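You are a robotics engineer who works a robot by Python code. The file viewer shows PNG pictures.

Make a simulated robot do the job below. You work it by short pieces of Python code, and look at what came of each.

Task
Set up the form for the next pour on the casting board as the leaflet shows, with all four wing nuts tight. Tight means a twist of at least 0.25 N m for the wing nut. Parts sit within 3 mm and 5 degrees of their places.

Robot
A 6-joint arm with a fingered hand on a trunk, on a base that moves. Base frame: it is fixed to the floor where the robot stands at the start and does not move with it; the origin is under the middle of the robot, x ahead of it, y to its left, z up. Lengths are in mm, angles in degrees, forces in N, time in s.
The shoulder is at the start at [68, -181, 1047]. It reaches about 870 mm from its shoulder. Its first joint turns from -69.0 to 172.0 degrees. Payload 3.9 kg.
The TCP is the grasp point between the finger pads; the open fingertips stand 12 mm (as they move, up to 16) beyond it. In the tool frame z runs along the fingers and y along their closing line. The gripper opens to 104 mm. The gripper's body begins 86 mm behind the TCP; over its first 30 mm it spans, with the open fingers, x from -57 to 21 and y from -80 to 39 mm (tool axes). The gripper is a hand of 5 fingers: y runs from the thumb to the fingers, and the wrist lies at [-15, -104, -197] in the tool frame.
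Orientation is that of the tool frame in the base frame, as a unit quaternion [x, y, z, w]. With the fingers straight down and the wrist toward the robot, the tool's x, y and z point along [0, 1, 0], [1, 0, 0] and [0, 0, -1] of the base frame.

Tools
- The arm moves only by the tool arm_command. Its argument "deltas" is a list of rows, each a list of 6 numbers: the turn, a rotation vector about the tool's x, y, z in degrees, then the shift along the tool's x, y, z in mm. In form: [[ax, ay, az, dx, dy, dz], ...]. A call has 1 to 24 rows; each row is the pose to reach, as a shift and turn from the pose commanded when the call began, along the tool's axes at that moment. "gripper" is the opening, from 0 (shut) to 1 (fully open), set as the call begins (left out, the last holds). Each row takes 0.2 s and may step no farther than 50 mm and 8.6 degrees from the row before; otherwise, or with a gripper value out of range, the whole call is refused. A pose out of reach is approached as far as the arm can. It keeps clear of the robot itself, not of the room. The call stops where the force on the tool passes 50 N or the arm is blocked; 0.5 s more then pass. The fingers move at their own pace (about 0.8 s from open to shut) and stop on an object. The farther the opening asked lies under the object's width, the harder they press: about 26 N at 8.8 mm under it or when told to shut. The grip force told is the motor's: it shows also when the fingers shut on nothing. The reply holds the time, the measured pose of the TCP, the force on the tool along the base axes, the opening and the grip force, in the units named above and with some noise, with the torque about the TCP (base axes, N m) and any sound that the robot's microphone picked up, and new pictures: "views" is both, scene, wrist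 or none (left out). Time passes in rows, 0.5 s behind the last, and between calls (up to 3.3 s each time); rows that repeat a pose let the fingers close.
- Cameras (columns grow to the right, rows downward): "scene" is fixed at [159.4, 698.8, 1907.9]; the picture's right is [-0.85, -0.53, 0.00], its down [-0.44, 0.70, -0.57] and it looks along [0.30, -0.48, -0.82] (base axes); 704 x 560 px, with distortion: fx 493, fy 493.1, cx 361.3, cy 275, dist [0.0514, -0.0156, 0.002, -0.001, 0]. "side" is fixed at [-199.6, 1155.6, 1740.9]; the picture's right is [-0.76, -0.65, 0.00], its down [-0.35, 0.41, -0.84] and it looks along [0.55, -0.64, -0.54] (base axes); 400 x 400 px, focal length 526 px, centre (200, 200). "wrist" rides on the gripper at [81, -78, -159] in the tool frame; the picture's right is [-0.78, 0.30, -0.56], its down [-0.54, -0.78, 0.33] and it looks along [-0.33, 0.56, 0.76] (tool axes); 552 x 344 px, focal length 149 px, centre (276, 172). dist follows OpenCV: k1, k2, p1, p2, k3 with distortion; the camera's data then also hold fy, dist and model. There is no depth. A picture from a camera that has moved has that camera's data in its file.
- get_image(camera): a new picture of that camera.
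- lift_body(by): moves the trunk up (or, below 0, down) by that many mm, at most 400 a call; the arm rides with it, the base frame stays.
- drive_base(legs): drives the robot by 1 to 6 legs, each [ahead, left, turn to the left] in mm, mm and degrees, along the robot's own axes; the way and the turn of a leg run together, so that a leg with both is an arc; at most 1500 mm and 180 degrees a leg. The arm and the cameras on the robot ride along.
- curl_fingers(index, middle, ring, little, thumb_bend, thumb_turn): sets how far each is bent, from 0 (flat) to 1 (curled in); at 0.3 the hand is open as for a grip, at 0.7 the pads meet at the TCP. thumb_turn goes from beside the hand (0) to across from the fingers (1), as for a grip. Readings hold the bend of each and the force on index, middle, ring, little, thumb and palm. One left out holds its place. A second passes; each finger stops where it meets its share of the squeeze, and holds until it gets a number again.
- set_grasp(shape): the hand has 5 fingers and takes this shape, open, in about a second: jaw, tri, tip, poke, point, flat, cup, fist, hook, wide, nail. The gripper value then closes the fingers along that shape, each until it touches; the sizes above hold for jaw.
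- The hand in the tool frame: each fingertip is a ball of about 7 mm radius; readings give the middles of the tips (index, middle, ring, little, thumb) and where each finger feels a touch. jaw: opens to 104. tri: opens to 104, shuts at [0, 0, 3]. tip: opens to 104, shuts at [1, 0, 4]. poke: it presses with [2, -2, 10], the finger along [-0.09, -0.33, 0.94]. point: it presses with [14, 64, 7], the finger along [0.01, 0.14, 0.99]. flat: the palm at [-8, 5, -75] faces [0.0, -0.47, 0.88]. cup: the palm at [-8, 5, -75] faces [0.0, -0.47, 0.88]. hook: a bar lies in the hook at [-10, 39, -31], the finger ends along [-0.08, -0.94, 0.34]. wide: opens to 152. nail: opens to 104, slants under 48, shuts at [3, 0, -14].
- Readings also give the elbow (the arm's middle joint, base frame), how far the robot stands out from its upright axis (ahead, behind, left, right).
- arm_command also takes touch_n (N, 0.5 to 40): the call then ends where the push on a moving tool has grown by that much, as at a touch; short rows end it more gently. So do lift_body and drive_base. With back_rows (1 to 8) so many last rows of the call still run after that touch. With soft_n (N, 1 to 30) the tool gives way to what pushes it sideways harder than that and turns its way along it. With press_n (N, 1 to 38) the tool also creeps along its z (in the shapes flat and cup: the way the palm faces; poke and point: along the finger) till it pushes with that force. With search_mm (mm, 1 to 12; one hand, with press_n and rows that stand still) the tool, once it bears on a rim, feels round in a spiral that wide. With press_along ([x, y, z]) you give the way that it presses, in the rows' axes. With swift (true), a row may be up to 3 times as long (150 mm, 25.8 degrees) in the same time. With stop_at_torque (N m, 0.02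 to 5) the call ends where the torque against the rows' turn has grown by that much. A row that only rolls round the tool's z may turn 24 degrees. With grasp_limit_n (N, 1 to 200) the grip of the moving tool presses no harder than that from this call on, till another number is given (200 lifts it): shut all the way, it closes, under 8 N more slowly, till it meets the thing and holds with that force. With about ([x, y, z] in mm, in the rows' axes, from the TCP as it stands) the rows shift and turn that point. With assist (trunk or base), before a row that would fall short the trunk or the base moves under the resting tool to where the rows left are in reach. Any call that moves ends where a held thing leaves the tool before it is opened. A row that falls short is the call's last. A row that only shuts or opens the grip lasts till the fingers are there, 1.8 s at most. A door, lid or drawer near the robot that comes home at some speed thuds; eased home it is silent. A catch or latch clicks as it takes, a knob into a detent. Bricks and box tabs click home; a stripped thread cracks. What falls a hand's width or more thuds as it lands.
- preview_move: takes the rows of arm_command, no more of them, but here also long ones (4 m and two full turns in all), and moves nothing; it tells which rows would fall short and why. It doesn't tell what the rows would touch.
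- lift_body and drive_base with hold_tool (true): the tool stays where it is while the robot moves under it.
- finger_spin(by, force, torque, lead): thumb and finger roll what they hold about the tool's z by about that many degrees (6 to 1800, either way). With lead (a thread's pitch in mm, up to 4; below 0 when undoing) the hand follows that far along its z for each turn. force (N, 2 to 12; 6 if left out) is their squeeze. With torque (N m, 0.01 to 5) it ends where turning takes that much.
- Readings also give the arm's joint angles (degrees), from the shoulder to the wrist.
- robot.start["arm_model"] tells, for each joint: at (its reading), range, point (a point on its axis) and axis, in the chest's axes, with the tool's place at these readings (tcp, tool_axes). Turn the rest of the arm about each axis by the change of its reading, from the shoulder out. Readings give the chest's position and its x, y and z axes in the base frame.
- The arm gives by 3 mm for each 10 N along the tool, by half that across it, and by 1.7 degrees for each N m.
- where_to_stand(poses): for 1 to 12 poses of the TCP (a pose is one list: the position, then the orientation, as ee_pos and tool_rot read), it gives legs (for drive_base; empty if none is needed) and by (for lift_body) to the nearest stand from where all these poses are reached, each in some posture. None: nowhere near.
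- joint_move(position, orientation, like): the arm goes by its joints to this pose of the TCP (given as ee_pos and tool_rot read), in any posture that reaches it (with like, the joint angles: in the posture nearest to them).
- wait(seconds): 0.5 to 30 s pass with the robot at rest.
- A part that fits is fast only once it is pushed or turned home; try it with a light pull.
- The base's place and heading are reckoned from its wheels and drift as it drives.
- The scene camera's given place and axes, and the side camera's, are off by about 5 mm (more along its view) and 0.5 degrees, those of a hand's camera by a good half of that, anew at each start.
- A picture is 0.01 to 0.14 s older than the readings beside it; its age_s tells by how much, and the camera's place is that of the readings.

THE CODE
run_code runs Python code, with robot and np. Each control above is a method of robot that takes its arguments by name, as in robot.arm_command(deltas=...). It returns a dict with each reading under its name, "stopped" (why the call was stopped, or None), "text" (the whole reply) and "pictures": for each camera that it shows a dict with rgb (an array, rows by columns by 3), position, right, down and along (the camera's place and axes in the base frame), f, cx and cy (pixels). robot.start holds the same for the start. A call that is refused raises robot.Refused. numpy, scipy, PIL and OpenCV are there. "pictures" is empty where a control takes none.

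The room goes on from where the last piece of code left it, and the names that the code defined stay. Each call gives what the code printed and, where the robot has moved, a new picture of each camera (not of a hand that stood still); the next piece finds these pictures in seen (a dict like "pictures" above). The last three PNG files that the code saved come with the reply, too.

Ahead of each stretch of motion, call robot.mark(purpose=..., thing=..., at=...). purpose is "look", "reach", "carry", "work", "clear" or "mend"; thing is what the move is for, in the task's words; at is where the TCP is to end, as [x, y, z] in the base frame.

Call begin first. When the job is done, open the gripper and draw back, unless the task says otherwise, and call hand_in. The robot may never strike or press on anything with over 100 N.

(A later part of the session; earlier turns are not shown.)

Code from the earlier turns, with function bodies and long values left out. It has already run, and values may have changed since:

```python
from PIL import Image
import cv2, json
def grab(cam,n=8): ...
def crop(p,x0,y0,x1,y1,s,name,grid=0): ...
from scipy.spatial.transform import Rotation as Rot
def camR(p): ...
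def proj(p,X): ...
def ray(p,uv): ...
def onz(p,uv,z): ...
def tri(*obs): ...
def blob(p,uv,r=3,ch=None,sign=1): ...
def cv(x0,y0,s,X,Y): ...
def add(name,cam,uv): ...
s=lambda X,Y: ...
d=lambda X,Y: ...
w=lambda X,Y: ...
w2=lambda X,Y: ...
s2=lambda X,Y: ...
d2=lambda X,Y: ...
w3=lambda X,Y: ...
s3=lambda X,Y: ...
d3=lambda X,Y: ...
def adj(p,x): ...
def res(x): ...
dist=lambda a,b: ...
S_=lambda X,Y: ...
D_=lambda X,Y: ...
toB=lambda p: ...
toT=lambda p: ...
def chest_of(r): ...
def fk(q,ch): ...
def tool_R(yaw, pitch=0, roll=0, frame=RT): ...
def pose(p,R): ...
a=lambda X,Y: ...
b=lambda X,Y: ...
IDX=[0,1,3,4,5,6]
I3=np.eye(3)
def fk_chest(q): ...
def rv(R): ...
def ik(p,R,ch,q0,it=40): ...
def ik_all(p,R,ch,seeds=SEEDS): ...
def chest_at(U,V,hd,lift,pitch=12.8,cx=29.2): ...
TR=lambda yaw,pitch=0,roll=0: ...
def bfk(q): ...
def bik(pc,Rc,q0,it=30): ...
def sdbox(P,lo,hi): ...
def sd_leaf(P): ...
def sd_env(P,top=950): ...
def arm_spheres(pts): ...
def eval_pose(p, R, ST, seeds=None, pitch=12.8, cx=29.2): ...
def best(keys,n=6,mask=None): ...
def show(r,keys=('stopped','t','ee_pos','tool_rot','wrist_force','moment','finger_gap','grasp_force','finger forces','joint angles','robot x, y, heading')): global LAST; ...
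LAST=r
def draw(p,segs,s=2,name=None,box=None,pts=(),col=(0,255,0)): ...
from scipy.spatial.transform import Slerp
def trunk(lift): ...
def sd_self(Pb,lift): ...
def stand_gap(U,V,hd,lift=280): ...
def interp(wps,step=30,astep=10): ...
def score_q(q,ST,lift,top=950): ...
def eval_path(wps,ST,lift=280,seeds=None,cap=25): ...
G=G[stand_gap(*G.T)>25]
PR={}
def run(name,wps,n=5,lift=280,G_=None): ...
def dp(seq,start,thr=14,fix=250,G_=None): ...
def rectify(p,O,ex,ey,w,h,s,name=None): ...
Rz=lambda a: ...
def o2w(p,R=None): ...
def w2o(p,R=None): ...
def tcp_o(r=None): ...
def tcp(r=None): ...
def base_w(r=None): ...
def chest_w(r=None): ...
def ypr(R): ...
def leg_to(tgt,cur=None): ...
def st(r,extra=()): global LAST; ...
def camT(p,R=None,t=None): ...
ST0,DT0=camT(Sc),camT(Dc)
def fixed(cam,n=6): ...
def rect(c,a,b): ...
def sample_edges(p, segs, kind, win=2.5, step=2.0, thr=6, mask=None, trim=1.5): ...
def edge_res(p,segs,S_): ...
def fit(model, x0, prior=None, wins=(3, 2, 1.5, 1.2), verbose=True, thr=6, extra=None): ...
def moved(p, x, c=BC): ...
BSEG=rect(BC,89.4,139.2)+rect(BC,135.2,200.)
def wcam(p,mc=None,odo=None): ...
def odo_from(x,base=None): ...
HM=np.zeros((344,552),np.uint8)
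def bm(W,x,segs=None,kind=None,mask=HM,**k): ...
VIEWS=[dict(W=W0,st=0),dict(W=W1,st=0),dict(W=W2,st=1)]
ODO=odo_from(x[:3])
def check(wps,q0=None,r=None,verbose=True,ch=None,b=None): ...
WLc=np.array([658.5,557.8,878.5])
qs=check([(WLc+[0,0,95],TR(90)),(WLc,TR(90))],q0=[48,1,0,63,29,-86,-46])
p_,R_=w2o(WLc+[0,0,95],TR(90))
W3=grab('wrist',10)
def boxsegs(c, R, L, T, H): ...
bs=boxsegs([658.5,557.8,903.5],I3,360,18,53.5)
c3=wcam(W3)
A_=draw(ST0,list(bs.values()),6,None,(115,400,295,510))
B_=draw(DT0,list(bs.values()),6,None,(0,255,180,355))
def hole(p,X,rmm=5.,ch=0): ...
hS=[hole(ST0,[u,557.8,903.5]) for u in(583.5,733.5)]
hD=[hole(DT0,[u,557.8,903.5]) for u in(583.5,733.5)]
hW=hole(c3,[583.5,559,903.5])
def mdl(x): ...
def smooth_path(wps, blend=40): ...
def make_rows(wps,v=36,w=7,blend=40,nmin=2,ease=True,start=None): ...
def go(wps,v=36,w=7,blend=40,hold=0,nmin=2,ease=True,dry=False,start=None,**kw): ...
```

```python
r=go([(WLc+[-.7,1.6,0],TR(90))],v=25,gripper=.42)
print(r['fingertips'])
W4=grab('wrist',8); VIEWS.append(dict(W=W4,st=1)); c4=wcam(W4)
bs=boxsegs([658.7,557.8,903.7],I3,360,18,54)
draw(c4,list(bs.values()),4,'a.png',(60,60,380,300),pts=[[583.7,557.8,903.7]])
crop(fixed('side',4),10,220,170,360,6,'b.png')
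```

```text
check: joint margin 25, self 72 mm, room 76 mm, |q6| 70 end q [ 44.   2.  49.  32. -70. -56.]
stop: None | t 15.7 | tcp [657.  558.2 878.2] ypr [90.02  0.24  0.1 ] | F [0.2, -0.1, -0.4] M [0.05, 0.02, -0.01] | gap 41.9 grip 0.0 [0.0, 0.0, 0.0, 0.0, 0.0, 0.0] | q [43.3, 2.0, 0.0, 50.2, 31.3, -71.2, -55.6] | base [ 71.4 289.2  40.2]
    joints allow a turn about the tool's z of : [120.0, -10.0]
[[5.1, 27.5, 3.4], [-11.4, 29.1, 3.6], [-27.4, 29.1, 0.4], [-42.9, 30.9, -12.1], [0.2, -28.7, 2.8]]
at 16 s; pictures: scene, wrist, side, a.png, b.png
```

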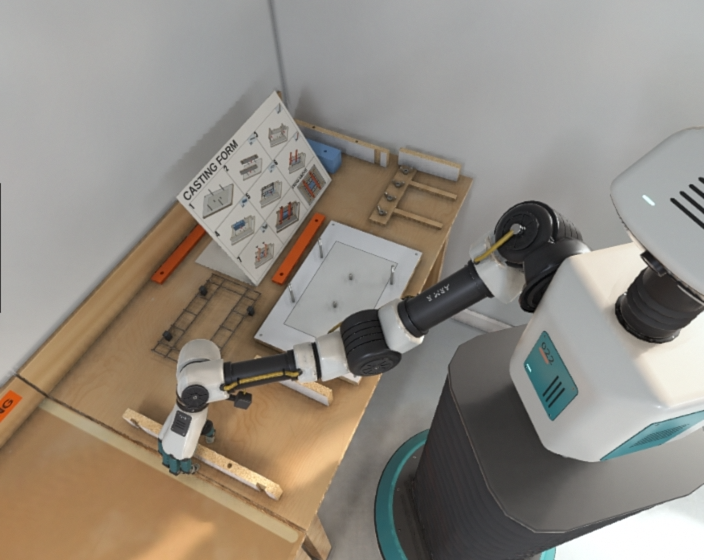

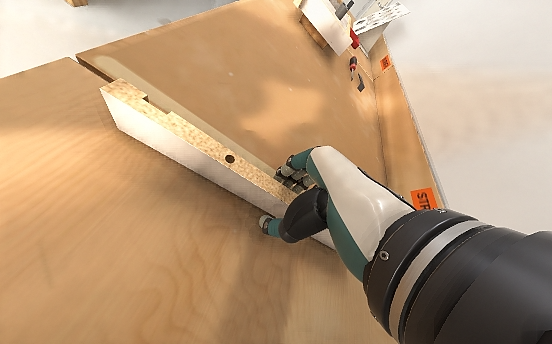

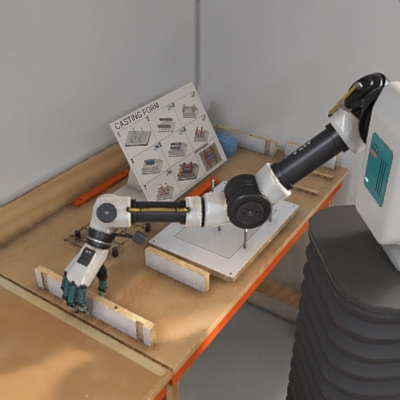

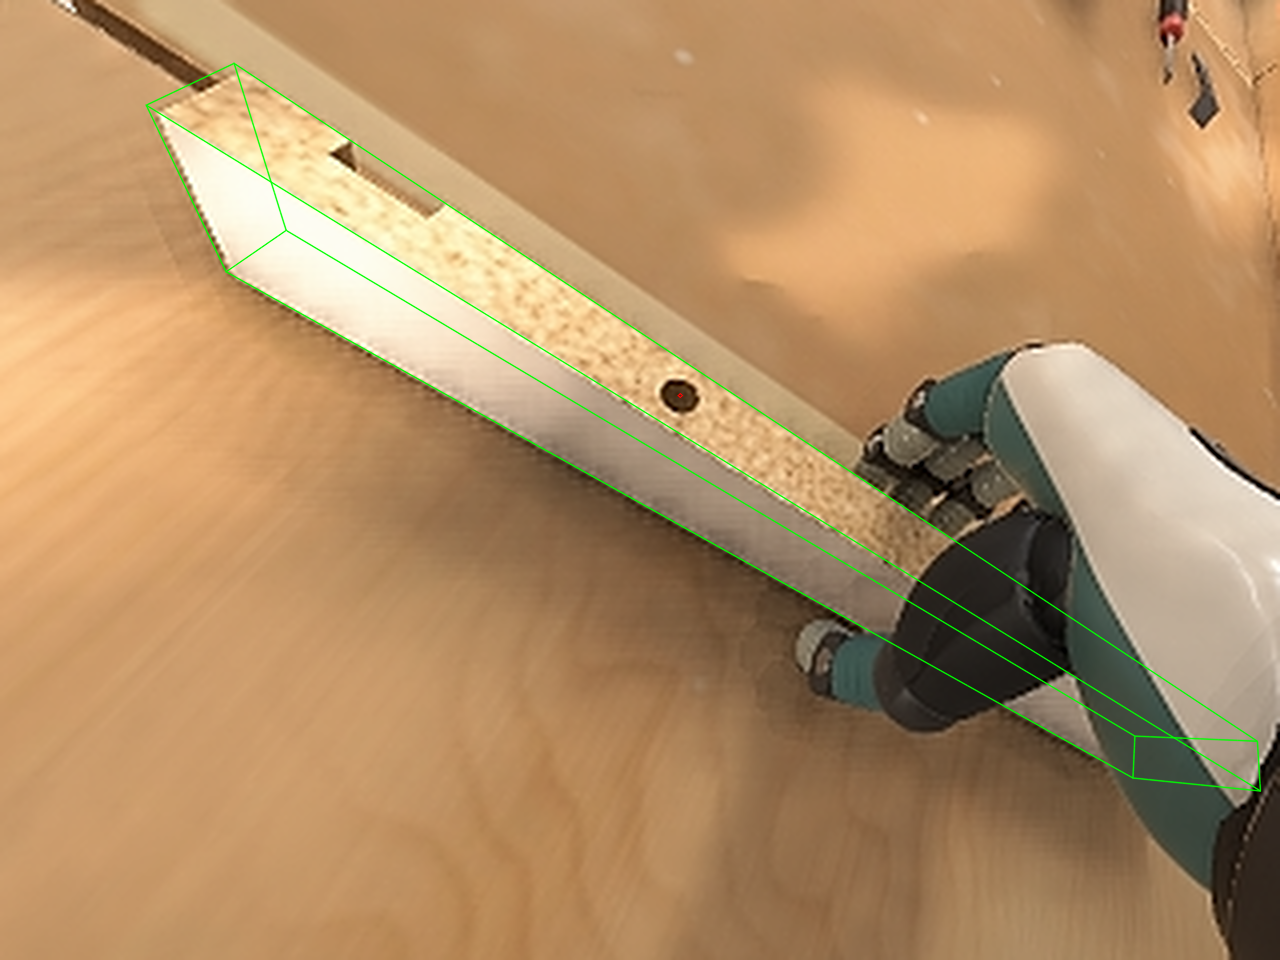

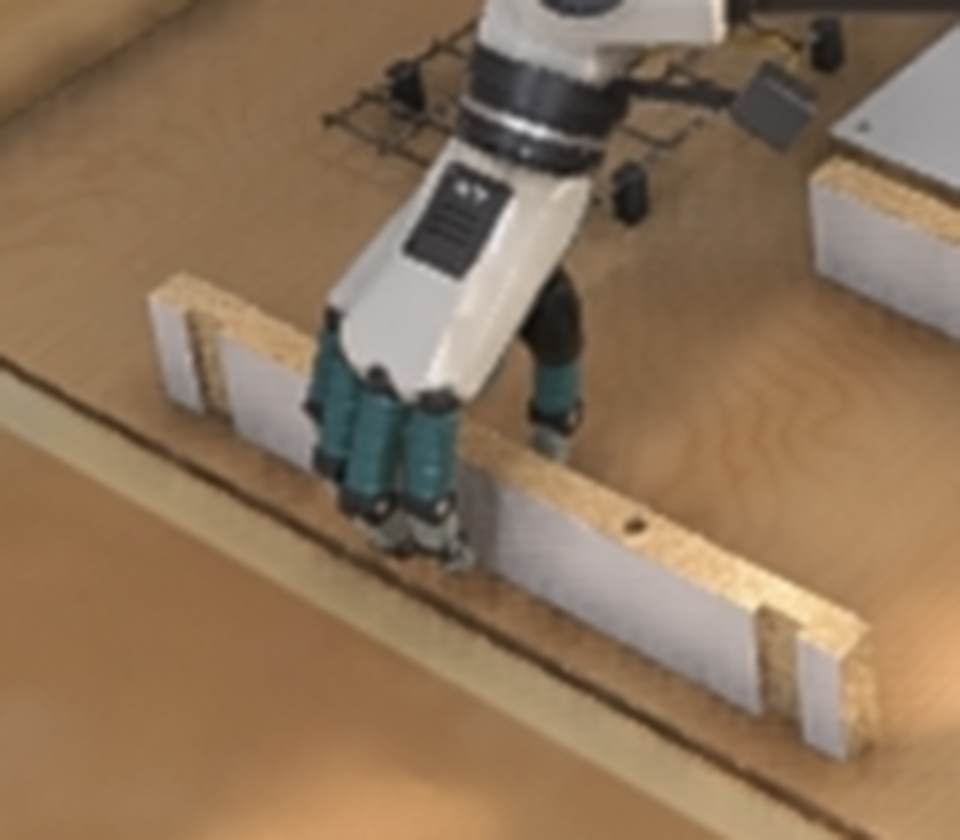

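```python
Z6=[0,0,0,0,0,0]
r=st(robot.arm_command(deltas=[Z6],gripper=0)); print(r['text'])
W5=grab('wrist',8); c5=wcam(W5)
draw(c5,list(bs.values()),4,'a.png',(60,60,380,300),pts=[[583.7,557.8,903.7]])
draw(fixed('side',4),list(bs.values()),6,'b.png',(10,220,170,360))
```

```text
stop: None | t 17.7 | tcp [657.3 558.  878. ] ypr [90.02  0.24  0.1 ] | F [-0.9, 0.0, -0.2] M [-0.06, 0.07, 0.16] | gap 11.5 grip 25.9 [13.5, 6.4, 3.4, 2.1, 25.5, 0.1] | q [43.4, 2.0, 0.0, 50.1, 31.3, -71.2, -55.6] | base [ 71.4 289.2  40.2]
    mean force : [-0.23, 0.35, 0.32]
    touch : [[5.2, 9.9, 3.8], [-11.0, 8.8, 4.5], [-27.4, 8.9, -0.1], [-42.8, 6.6, -12.1], [0.6, -10.2, 3.4]]
    joints allow a turn about the tool's z of : [120.0, -10.0]
t: 17.7
ee_pos: [576.4, 638.4, 878.0]
tool_rot: [-0.07, 0.998, -0.001, -0.002]
wrist_force: [-0.9, 0.0, -0.2]
mean force: [-0.23, 0.35, 0.32]
moment: [-0.06, 0.07, 0.16]
finger_gap: 11.5
grasp_force: 25.9
shape: jaw
bend: [0.65, 0.65, 0.66, 0.68, 0.65, 1.0]
finger forces: [13.5, 6.4, 3.4, 2.1, 25.5, 0.1]
fingertips: [[4.4, 13.8, 4.1], [-11.2, 13.6, 4.0], [-27.2, 13.5, 0.4], [-43.0, 11.5, -12.4], [0.8, -13.8, 3.0]]
touch: [[5.2, 9.9, 3.8], [-11.0, 8.8, 4.5], [-27.4, 8.9, -0.1], [-42.8, 6.6, -12.1], [0.6, -10.2, 3.4]]
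joint angles: [43.4, 2.0, 0.0, 50.1, 31.3, -71.2, -55.6]
elbow: [355.5, 353.9, 1119.0]
joints allow a turn about the tool's z of: [120.0, -10.0]
trunk travel left (down, up): [-442.0, 15.0]
robot x, y, heading: [33.7, 290.6, 48.2]
stands out: [685.0, 306.0, 287.0, 308.0]
chest position: [21.0, 267.9, 1339.7]
chest axes: [[0.6715, 0.741, -0.0027], [-0.741, 0.6715, 0.002], [0.0033, 0.0006, 1.0]]
at 18 s; pictures: scene, wrist, side, a.png, b.png
```

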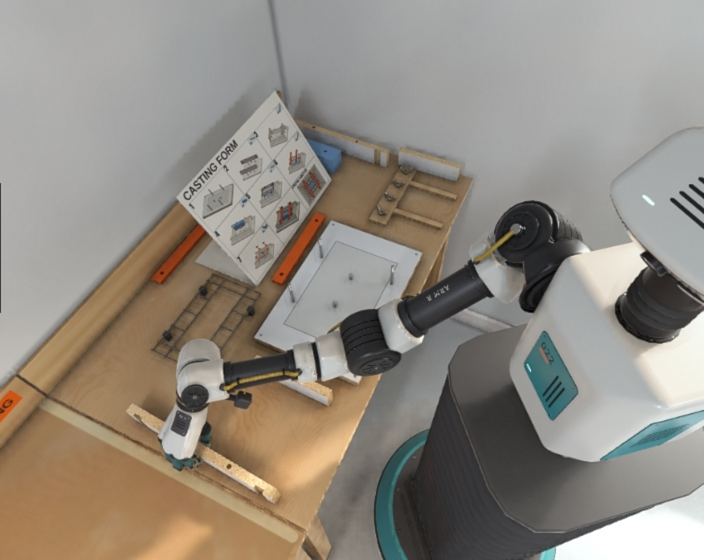

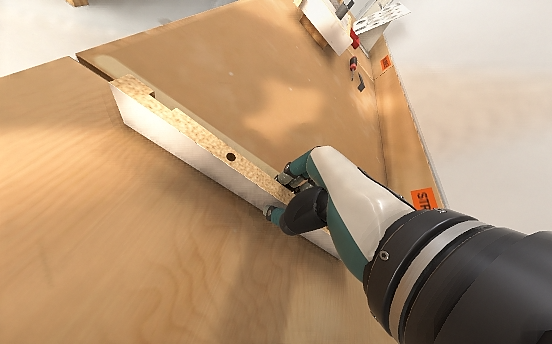

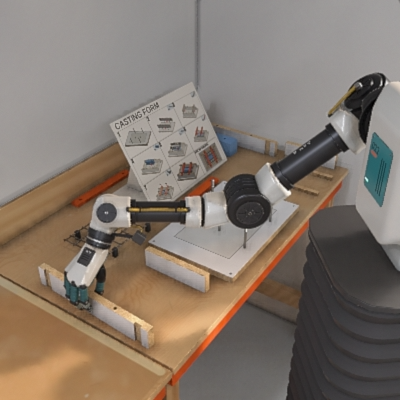

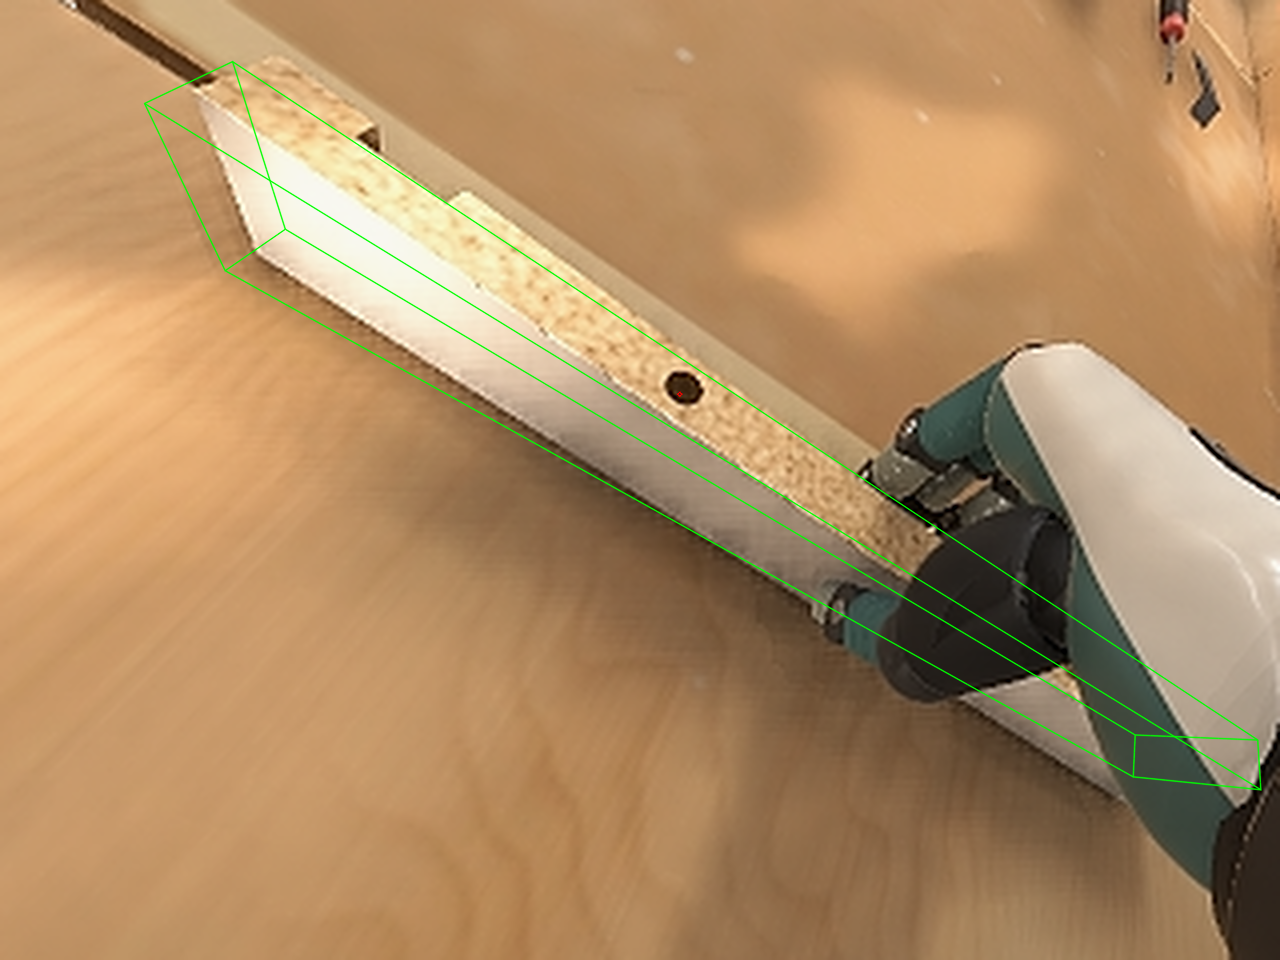

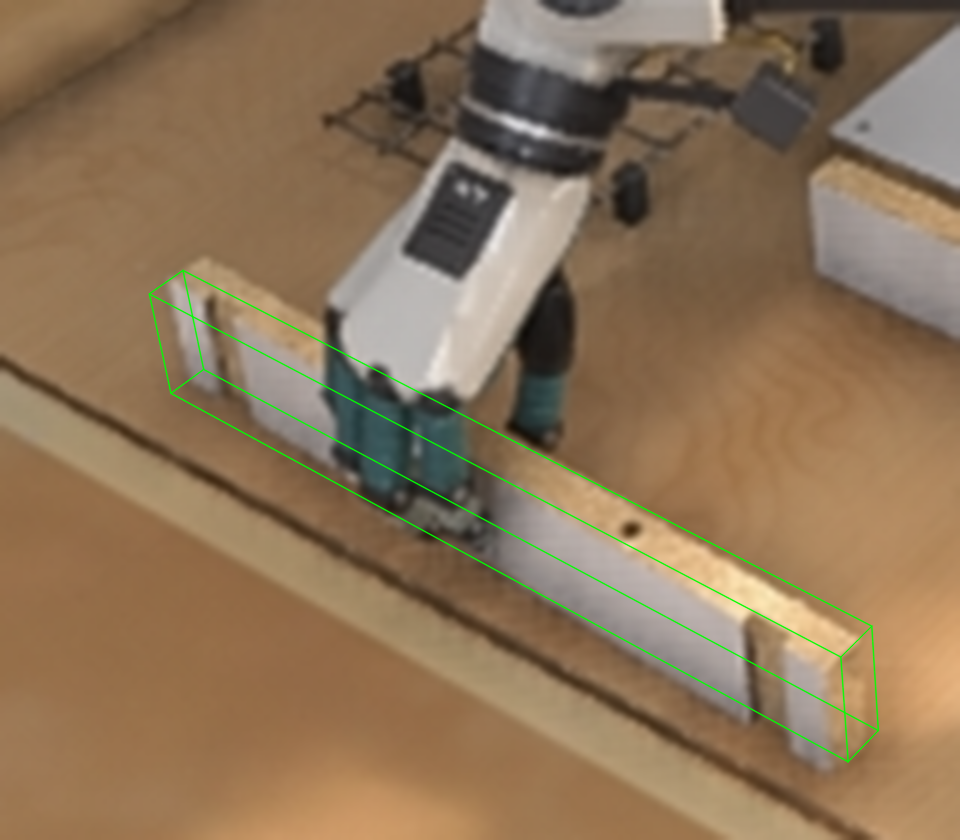

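```python
def carry_pose(p,R,stand,cur=None):
    # pose to take at the present stand so that the drive to `stand` brings the tool to (p,R)
    cur=base_w() if cur is None else np.array(cur,float); Rr=Rz(cur[2]-stand[2])
    return Rr@(np.array(p,float)-[stand[0],stand[1],0])+[cur[0],cur[1],0], Rr@R
def at_stand(stand,r=None):
    cur=base_w(r); ch=chest_w(r); Rr=Rz(stand[2]-cur[2]); return (Rr@(ch[0]-[cur[0],cur[1],0])+[stand[0],stand[1],0],Rr@ch[1])
HOME=(-60,175,28)
print(np.array([[PR[k][0].max(1)[np.argmin(np.abs(G-np.array(h)).sum(1))] for k in('near','far25','eLk','eLp','eR25')] for h in[(-50,180,30),(-75,180,30),(-75,180,20),(-75,210,20),(-75,150,30)]]))
pp=carry_pose((473,90,992),TR(3),HOME); print(pp[0],ypr(pp[1]))
robot.mark(purpose='carry',thing='left side wall, onto the two near rods',at=w2o((473,90,897)).tolist())
p0,R0=tcp()
r=go([(p0+[0,0,90],R0),(np.array([625,470,1000]),TR(65)),pp],v=34,w=7,blend=50)
print(r.get('touch'))
check([((473,90,992),TR(3)),((473,90,896),TR(3))],ch=at_stand(HOME),b=np.array(HOME,float));
```

```text
[[ 20.07  25.    25.    20.18 -99.  ]
 [ 22.01  25.   -99.    22.38 -99.  ]
 [ -9.47  23.5  -99.   -99.    21.93]
 [  6.49  22.99 -99.   -99.   -99.  ]
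 [ 13.86  25.   -99.    24.03 -99.  ]]
[610.33 318.7  992.  ] [15.19  0.    0.  ]
  check: joint margin 23, self 20 mm, room 64 mm, |q6| 71 end q [  5.  14. 121.  -2. -92.  27.]
stop: None | t 21.7 | tcp [610.  318.5 993. ] ypr [14.83 -0.19 -0.13] | F [-0.4, -0.2, -1.4] M [0.0, 0.01, -0.03] | gap 10.8 grip 25.8 [15.4, 6.8, 2.4, 1.3, 26.0, 0.1] | q [5.5, 12.9, 0.0, 121.0, -3.7, -93.0, 26.2] | base [ 71.4 289.2  40.2]
    touch : [[6.2, 10.0, 3.7], [-10.4, 8.8, 3.8], [-27.2, 6.7, 0.4], [-42.3, 5.3, -11.5], [0.1, -9.1, 2.1]]
    joints allow a turn about the tool's z of : [70.0, -120.0]
[[6.2, 10.0, 3.7], [-10.4, 8.8, 3.8], [-27.2, 6.7, 0.4], [-42.3, 5.3, -11.5], [0.1, -9.1, 2.1]]
  check: joint margin 23, self 32 mm, room 98 mm, |q6| 74 end q [ -1.  11. 109.  -6. -74.  28.]
at 22 s; pictures: scene, wrist, side
```

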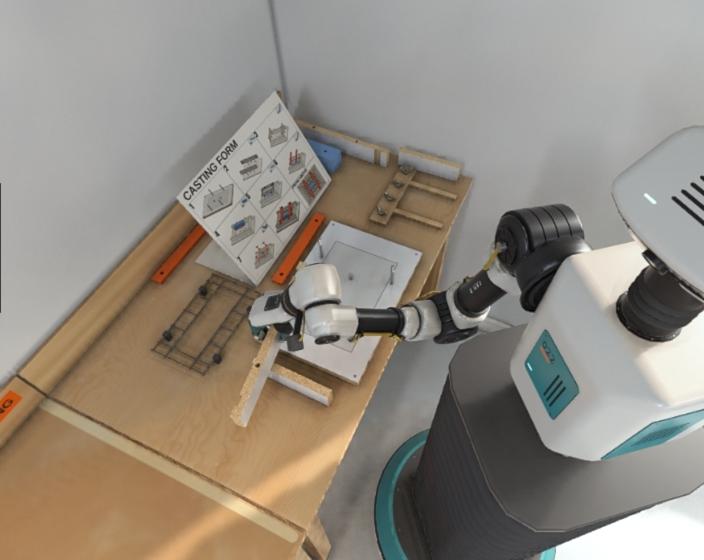

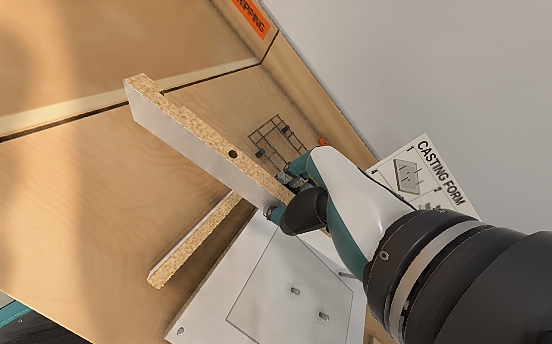

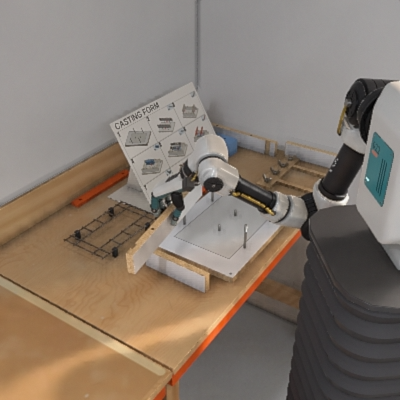

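```python
W6=grab('wrist',8); S6=fixed('scene',6); D6=fixed('side',6); R6=LAST; ODO1=dict(ODO); VIEWS.append(dict(W=W6,st=1))
r=st(robot.drive_base(legs=[leg_to(HOME)])); print(r.get('touch'))
W7=grab('wrist',10); S7=fixed('scene',8); D7=fixed('side',8); VIEWS.append(dict(W=W7,st=2))
draw(wcam(W7),BSEG,4,'a.png',(100,60,400,344))
crop(S7,240,190,460,420,5,'b.png',10); crop(D7,130,130,330,310,6,'c.png',10)
```

```text
stop: None | t 23.9 | tcp [472.6  93.5 992.6] ypr [ 2.38 -0.16  0.01] | F [-0.7, -0.4, -2.3] M [0.01, 0.01, 0.05] | gap 10.4 grip 25.6 [14.9, 5.4, 2.5, 2.6, 25.5, 0.0] | q [5.7, 12.8, 0.0, 120.9, -3.6, -93.1, 26.2] | base [-53.1 178.   27.3]
    touch : [[6.4, 9.2, 3.8], [-9.5, 7.9, 4.3], [-27.1, 7.1, 0.1], [-42.3, 6.1, -12.5], [-0.1, -9.5, 2.3]]
[[6.4, 9.2, 3.8], [-9.5, 7.9, 4.3], [-27.1, 7.1, 0.1], [-42.3, 6.1, -12.5], [-0.1, -9.5, 2.3]]
at 24 s; pictures: scene, wrist, side, a.png, b.png, c.png
```

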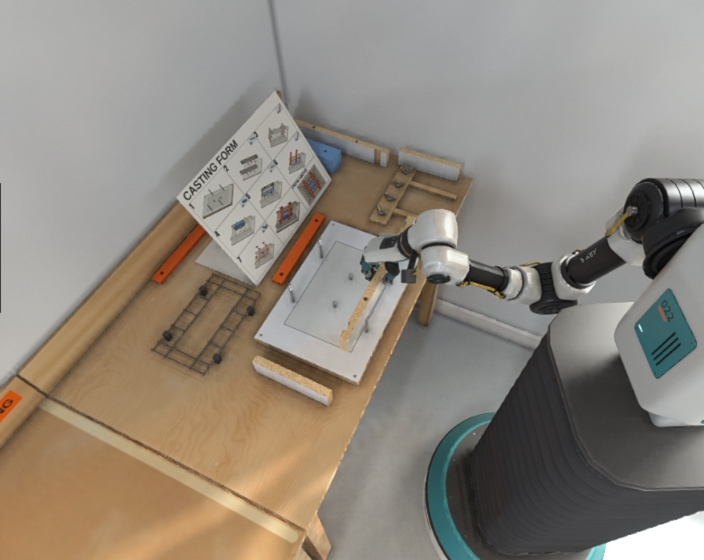

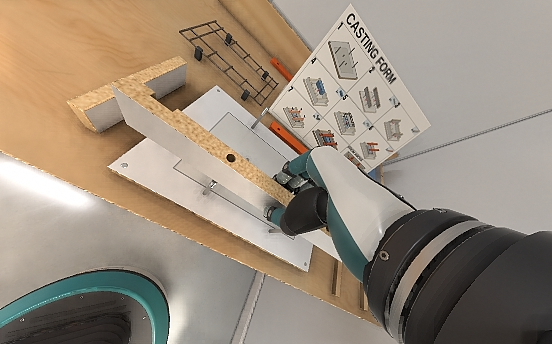

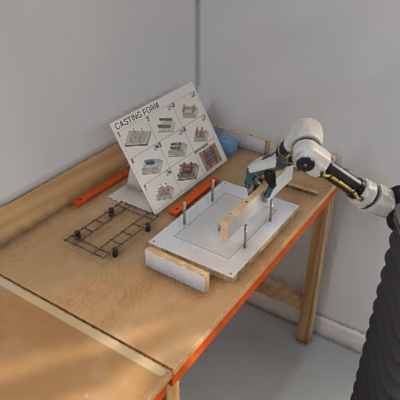

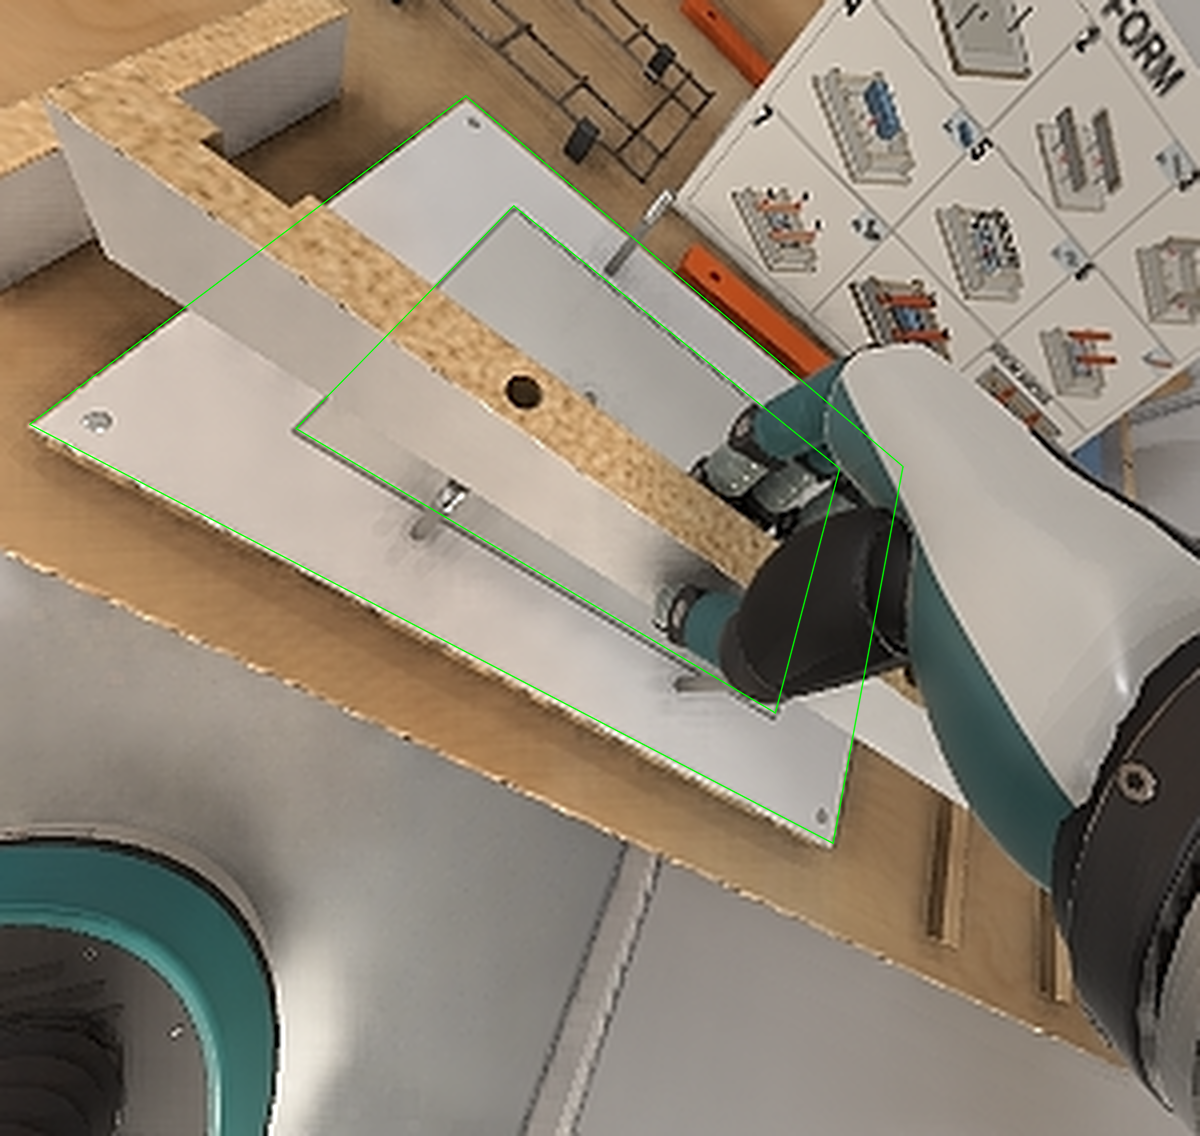

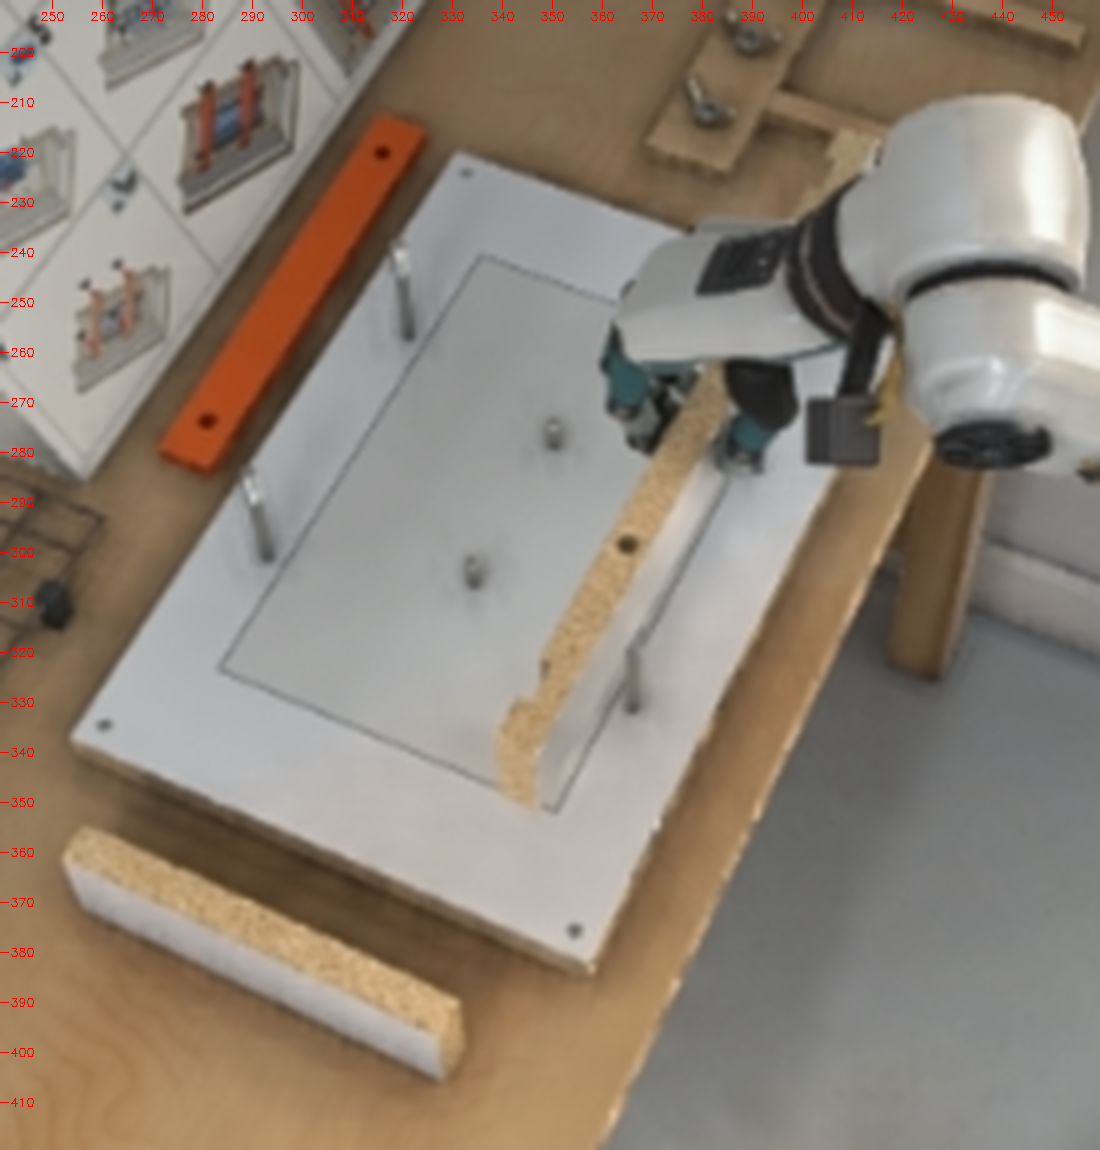

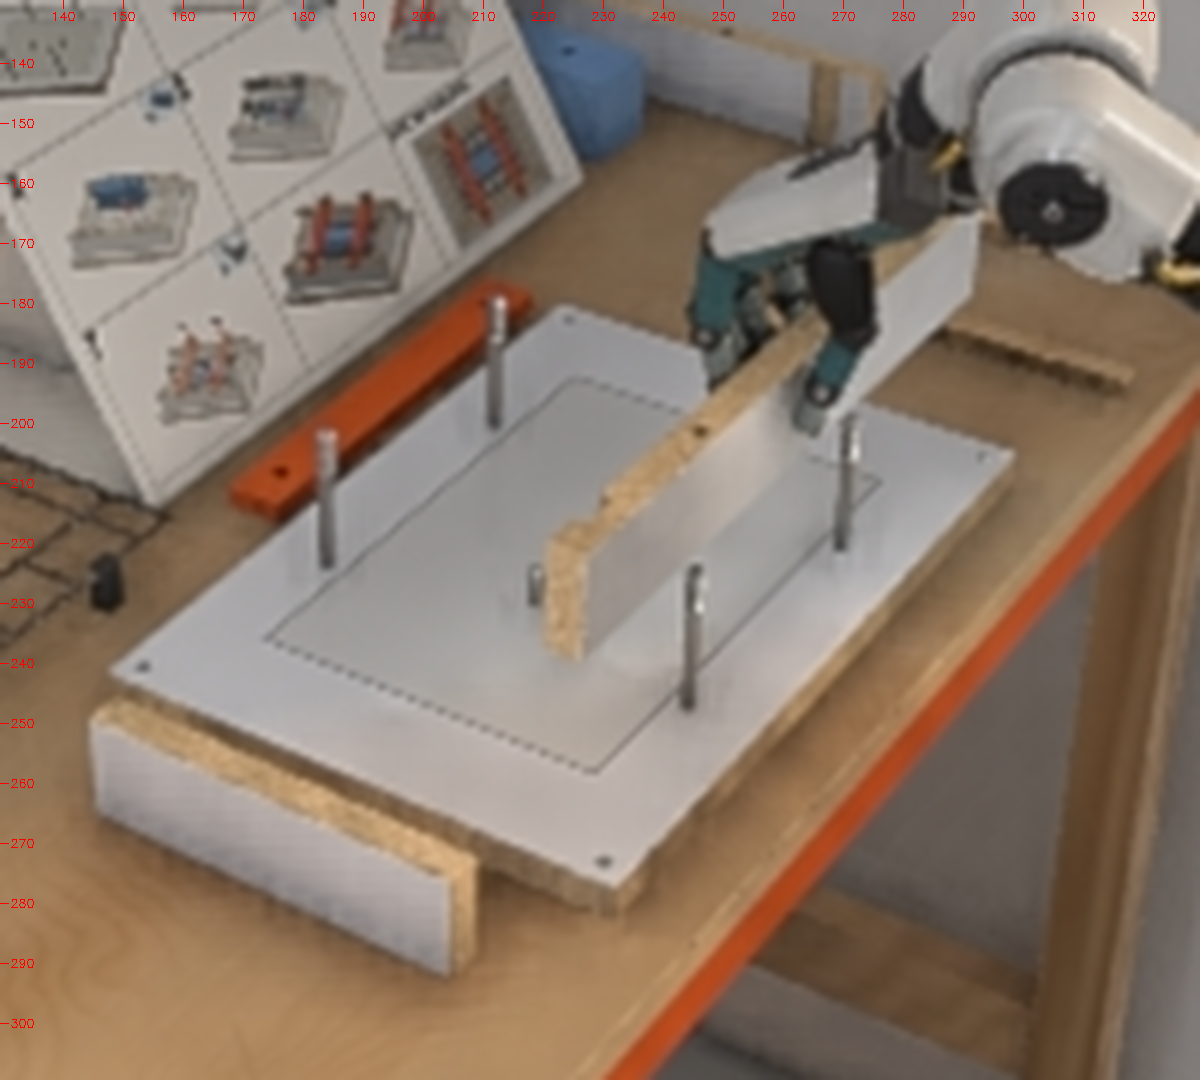

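```python
def occluded(p,P,boxes,eps=1.0):
    o=np.zeros(len(P),bool)
    for c,R,h in boxes:   # centre, axes, half sizes
        a_=R.T@(p['position']-c); B=(P-c)@R; d_=B-a_; h=np.array(h)-.3
        with np.errstate(divide='ignore',invalid='ignore'):
            t1=(-h-a_)/d_; t2=(h-a_)/d_
        tn=np.minimum(t1,t2).max(1); tf=np.maximum(t1,t2).min(1)
        o|=(tn<tf)&(tn>0)&((1-tn)*np.linalg.norm(d_,axis=1)>eps)
    return o
def vis(p,segs,kinds,boxes,piece=8.,grow=0):
    # indices (seg, t0, t1) of visible stretches
    out=[]
    for i,(A,B) in enumerate(segs):
        A=np.array(A,float);B=np.array(B,float); n=max(4,int(np.linalg.norm(B-A)/2)); t=np.linspace(0,1,n); o=occluded(p,A+t[:,None]*(B-A),boxes)
        k=0
        while k<n:
            if o[k]: k+=1; continue
            j=k
            while j+1<n and not o[j+1]: j+=1
            if j-k>=2: out.append((i,t[k],t[j]))
            k=j+1
    return out
def sub(segs,V): return [(np.array(segs[i][0])+a_*(np.array(segs[i][1])-segs[i][0]),np.array(segs[i][0])+b_*(np.array(segs[i][1])-segs[i][0])) for i,a_,b_ in V]
def hand_mask(p,r=None,grow=3):
    r=r or LAST; P,R=tcp(r); m=np.zeros(p['rgb'].shape[:2],np.uint8); sp=[]
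    tips=np.array(r['fingertips'])
    for t in tips[:4]:
        k1=np.array([t[0],max(t[1]+22,34),-22]); k2=np.array([t[0],32,-62])
        for a_,b_ in((t,k1),(k1,k2)): sp+=[(a_+(b_-a_)*u,9) for u in np.linspace(0,1,5)]
    t=tips[4]; k1=t+[0,-18,-32]; k2=np.array([0,-35,-85])
    sp+=[(t+(k1-t)*u,10) for u in np.linspace(0,1,5)]+[(k1+(k2-k1)*u,16) for u in np.linspace(0,1,5)]
    for xx in(-38,-15,6): sp+=[(np.array([xx,20,-70])+np.array([0,-60,-55])*u,22) for u in np.linspace(0,1,5)]
    sp+=[(np.array([-15,-55,-132.]),38),(np.array([-15,-75,-160.]),42),(np.array([-15,-104,-197.]),55),(np.array([81,-80,-162.]),22),(np.array([50,-75,-160.]),12)]
    sp=[(P+R@c,rad) for c,rad in sp]
    pts=fk(np.array(r['joint angles']),chest_w(r))[2]
    for a_,b_ in((pts[5],pts[5]+(pts[4]-pts[5])),(pts[4],pts[3]),(pts[3],pts[1])): sp+=[(a_+(b_-a_)*u,58) for u in np.linspace(0,1,8)]
    for c,rad in sp:
        z=(c-p['position'])@camR(p)[2]; uv=proj(p,c)[0]
        cv2.circle(m,(int(round(uv[0])),int(round(uv[1]))),int(rad*p['f']/z+grow/2),1,-1)
    return m
HMc=np.zeros((344,552),np.uint8)
cv2.fillPoly(HMc,[np.array([(270,178),(280,160),(292,150),(314,142),(335,142),(420,205),(552,225),(552,344),(372,344),(358,285),(335,255),(322,232),(292,240),(272,228),(259,216),(262,203),(280,203),(292,192),(285,188)],np.int32)],1)
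WL_,WT_,WH_=359.5,18.,53.5
def wall_segs(c,R):   # local +y: plain face, -y: grooved face
    b_=boxsegs(c,R,WL_,WT_,WH_); P=lambda a_,y,z: np.array(c)+R@np.array([a_,y,-z])
    b_['tm']=(P(-138,-WT_/2,0),P(138,-WT_/2,0)); b_['bm']=(P(-138,-WT_/2,WH_),P(138,-WT_/2,WH_))
    b_['tm1']=(P(161,-WT_/2,0),P(WL_/2,-WT_/2,0)); b_['tm0']=(P(-WL_/2,-WT_/2,0),P(-161,-WT_/2,0))
    return b_
def wbox(c,R,L=None,T=None,H=None):
    L=L or WL_;T=T or WT_;H=H or WH_; return (np.array(c)-R@[0,0,H/2],R,[L/2,T/2,H/2])
RV=lambda v: Rot.from_rotvec(np.radians(v)).as_matrix()
wc0=np.array([474,93.5,1018.]); wR0=Rz(90-2)
c7=wcam(W7)
hW=hole(c7,onz(c7,(230.5,157.6),1018)); hS=hole(S7,onz(S7,(365,298.5),1018)); hD=hole(D7,onz(D7,(246,201.3),1018),3)
print(hW,hS,hD,tri((c7,hW),(S7,hS),(D7,hD)))
b_=wall_segs(wc0,wR0)
draw(c7,list(b_.values()),4,'a.png',(100,60,400,344))
for im,nm,box in((S7,'b.png',(300,190,460,380)),(D7,'c.png',(200,130,330,260))):
    q=dict(im); q['rgb']=(im['rgb']*(1-.4*hand_mask(im)[...,None])).astype(np.uint8); draw(q,list(b_.values()),6,nm,box)
```

```text
[230.41 157.58] [365.11 298.54] [246.25 201.44] (array([ 473.53,  167.45, 1016.38]), [[0.52, -0.63], [0.52, 0.04], [-0.2, 0.16]])
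at 24 s; pictures: a.png, b.png, c.png
```

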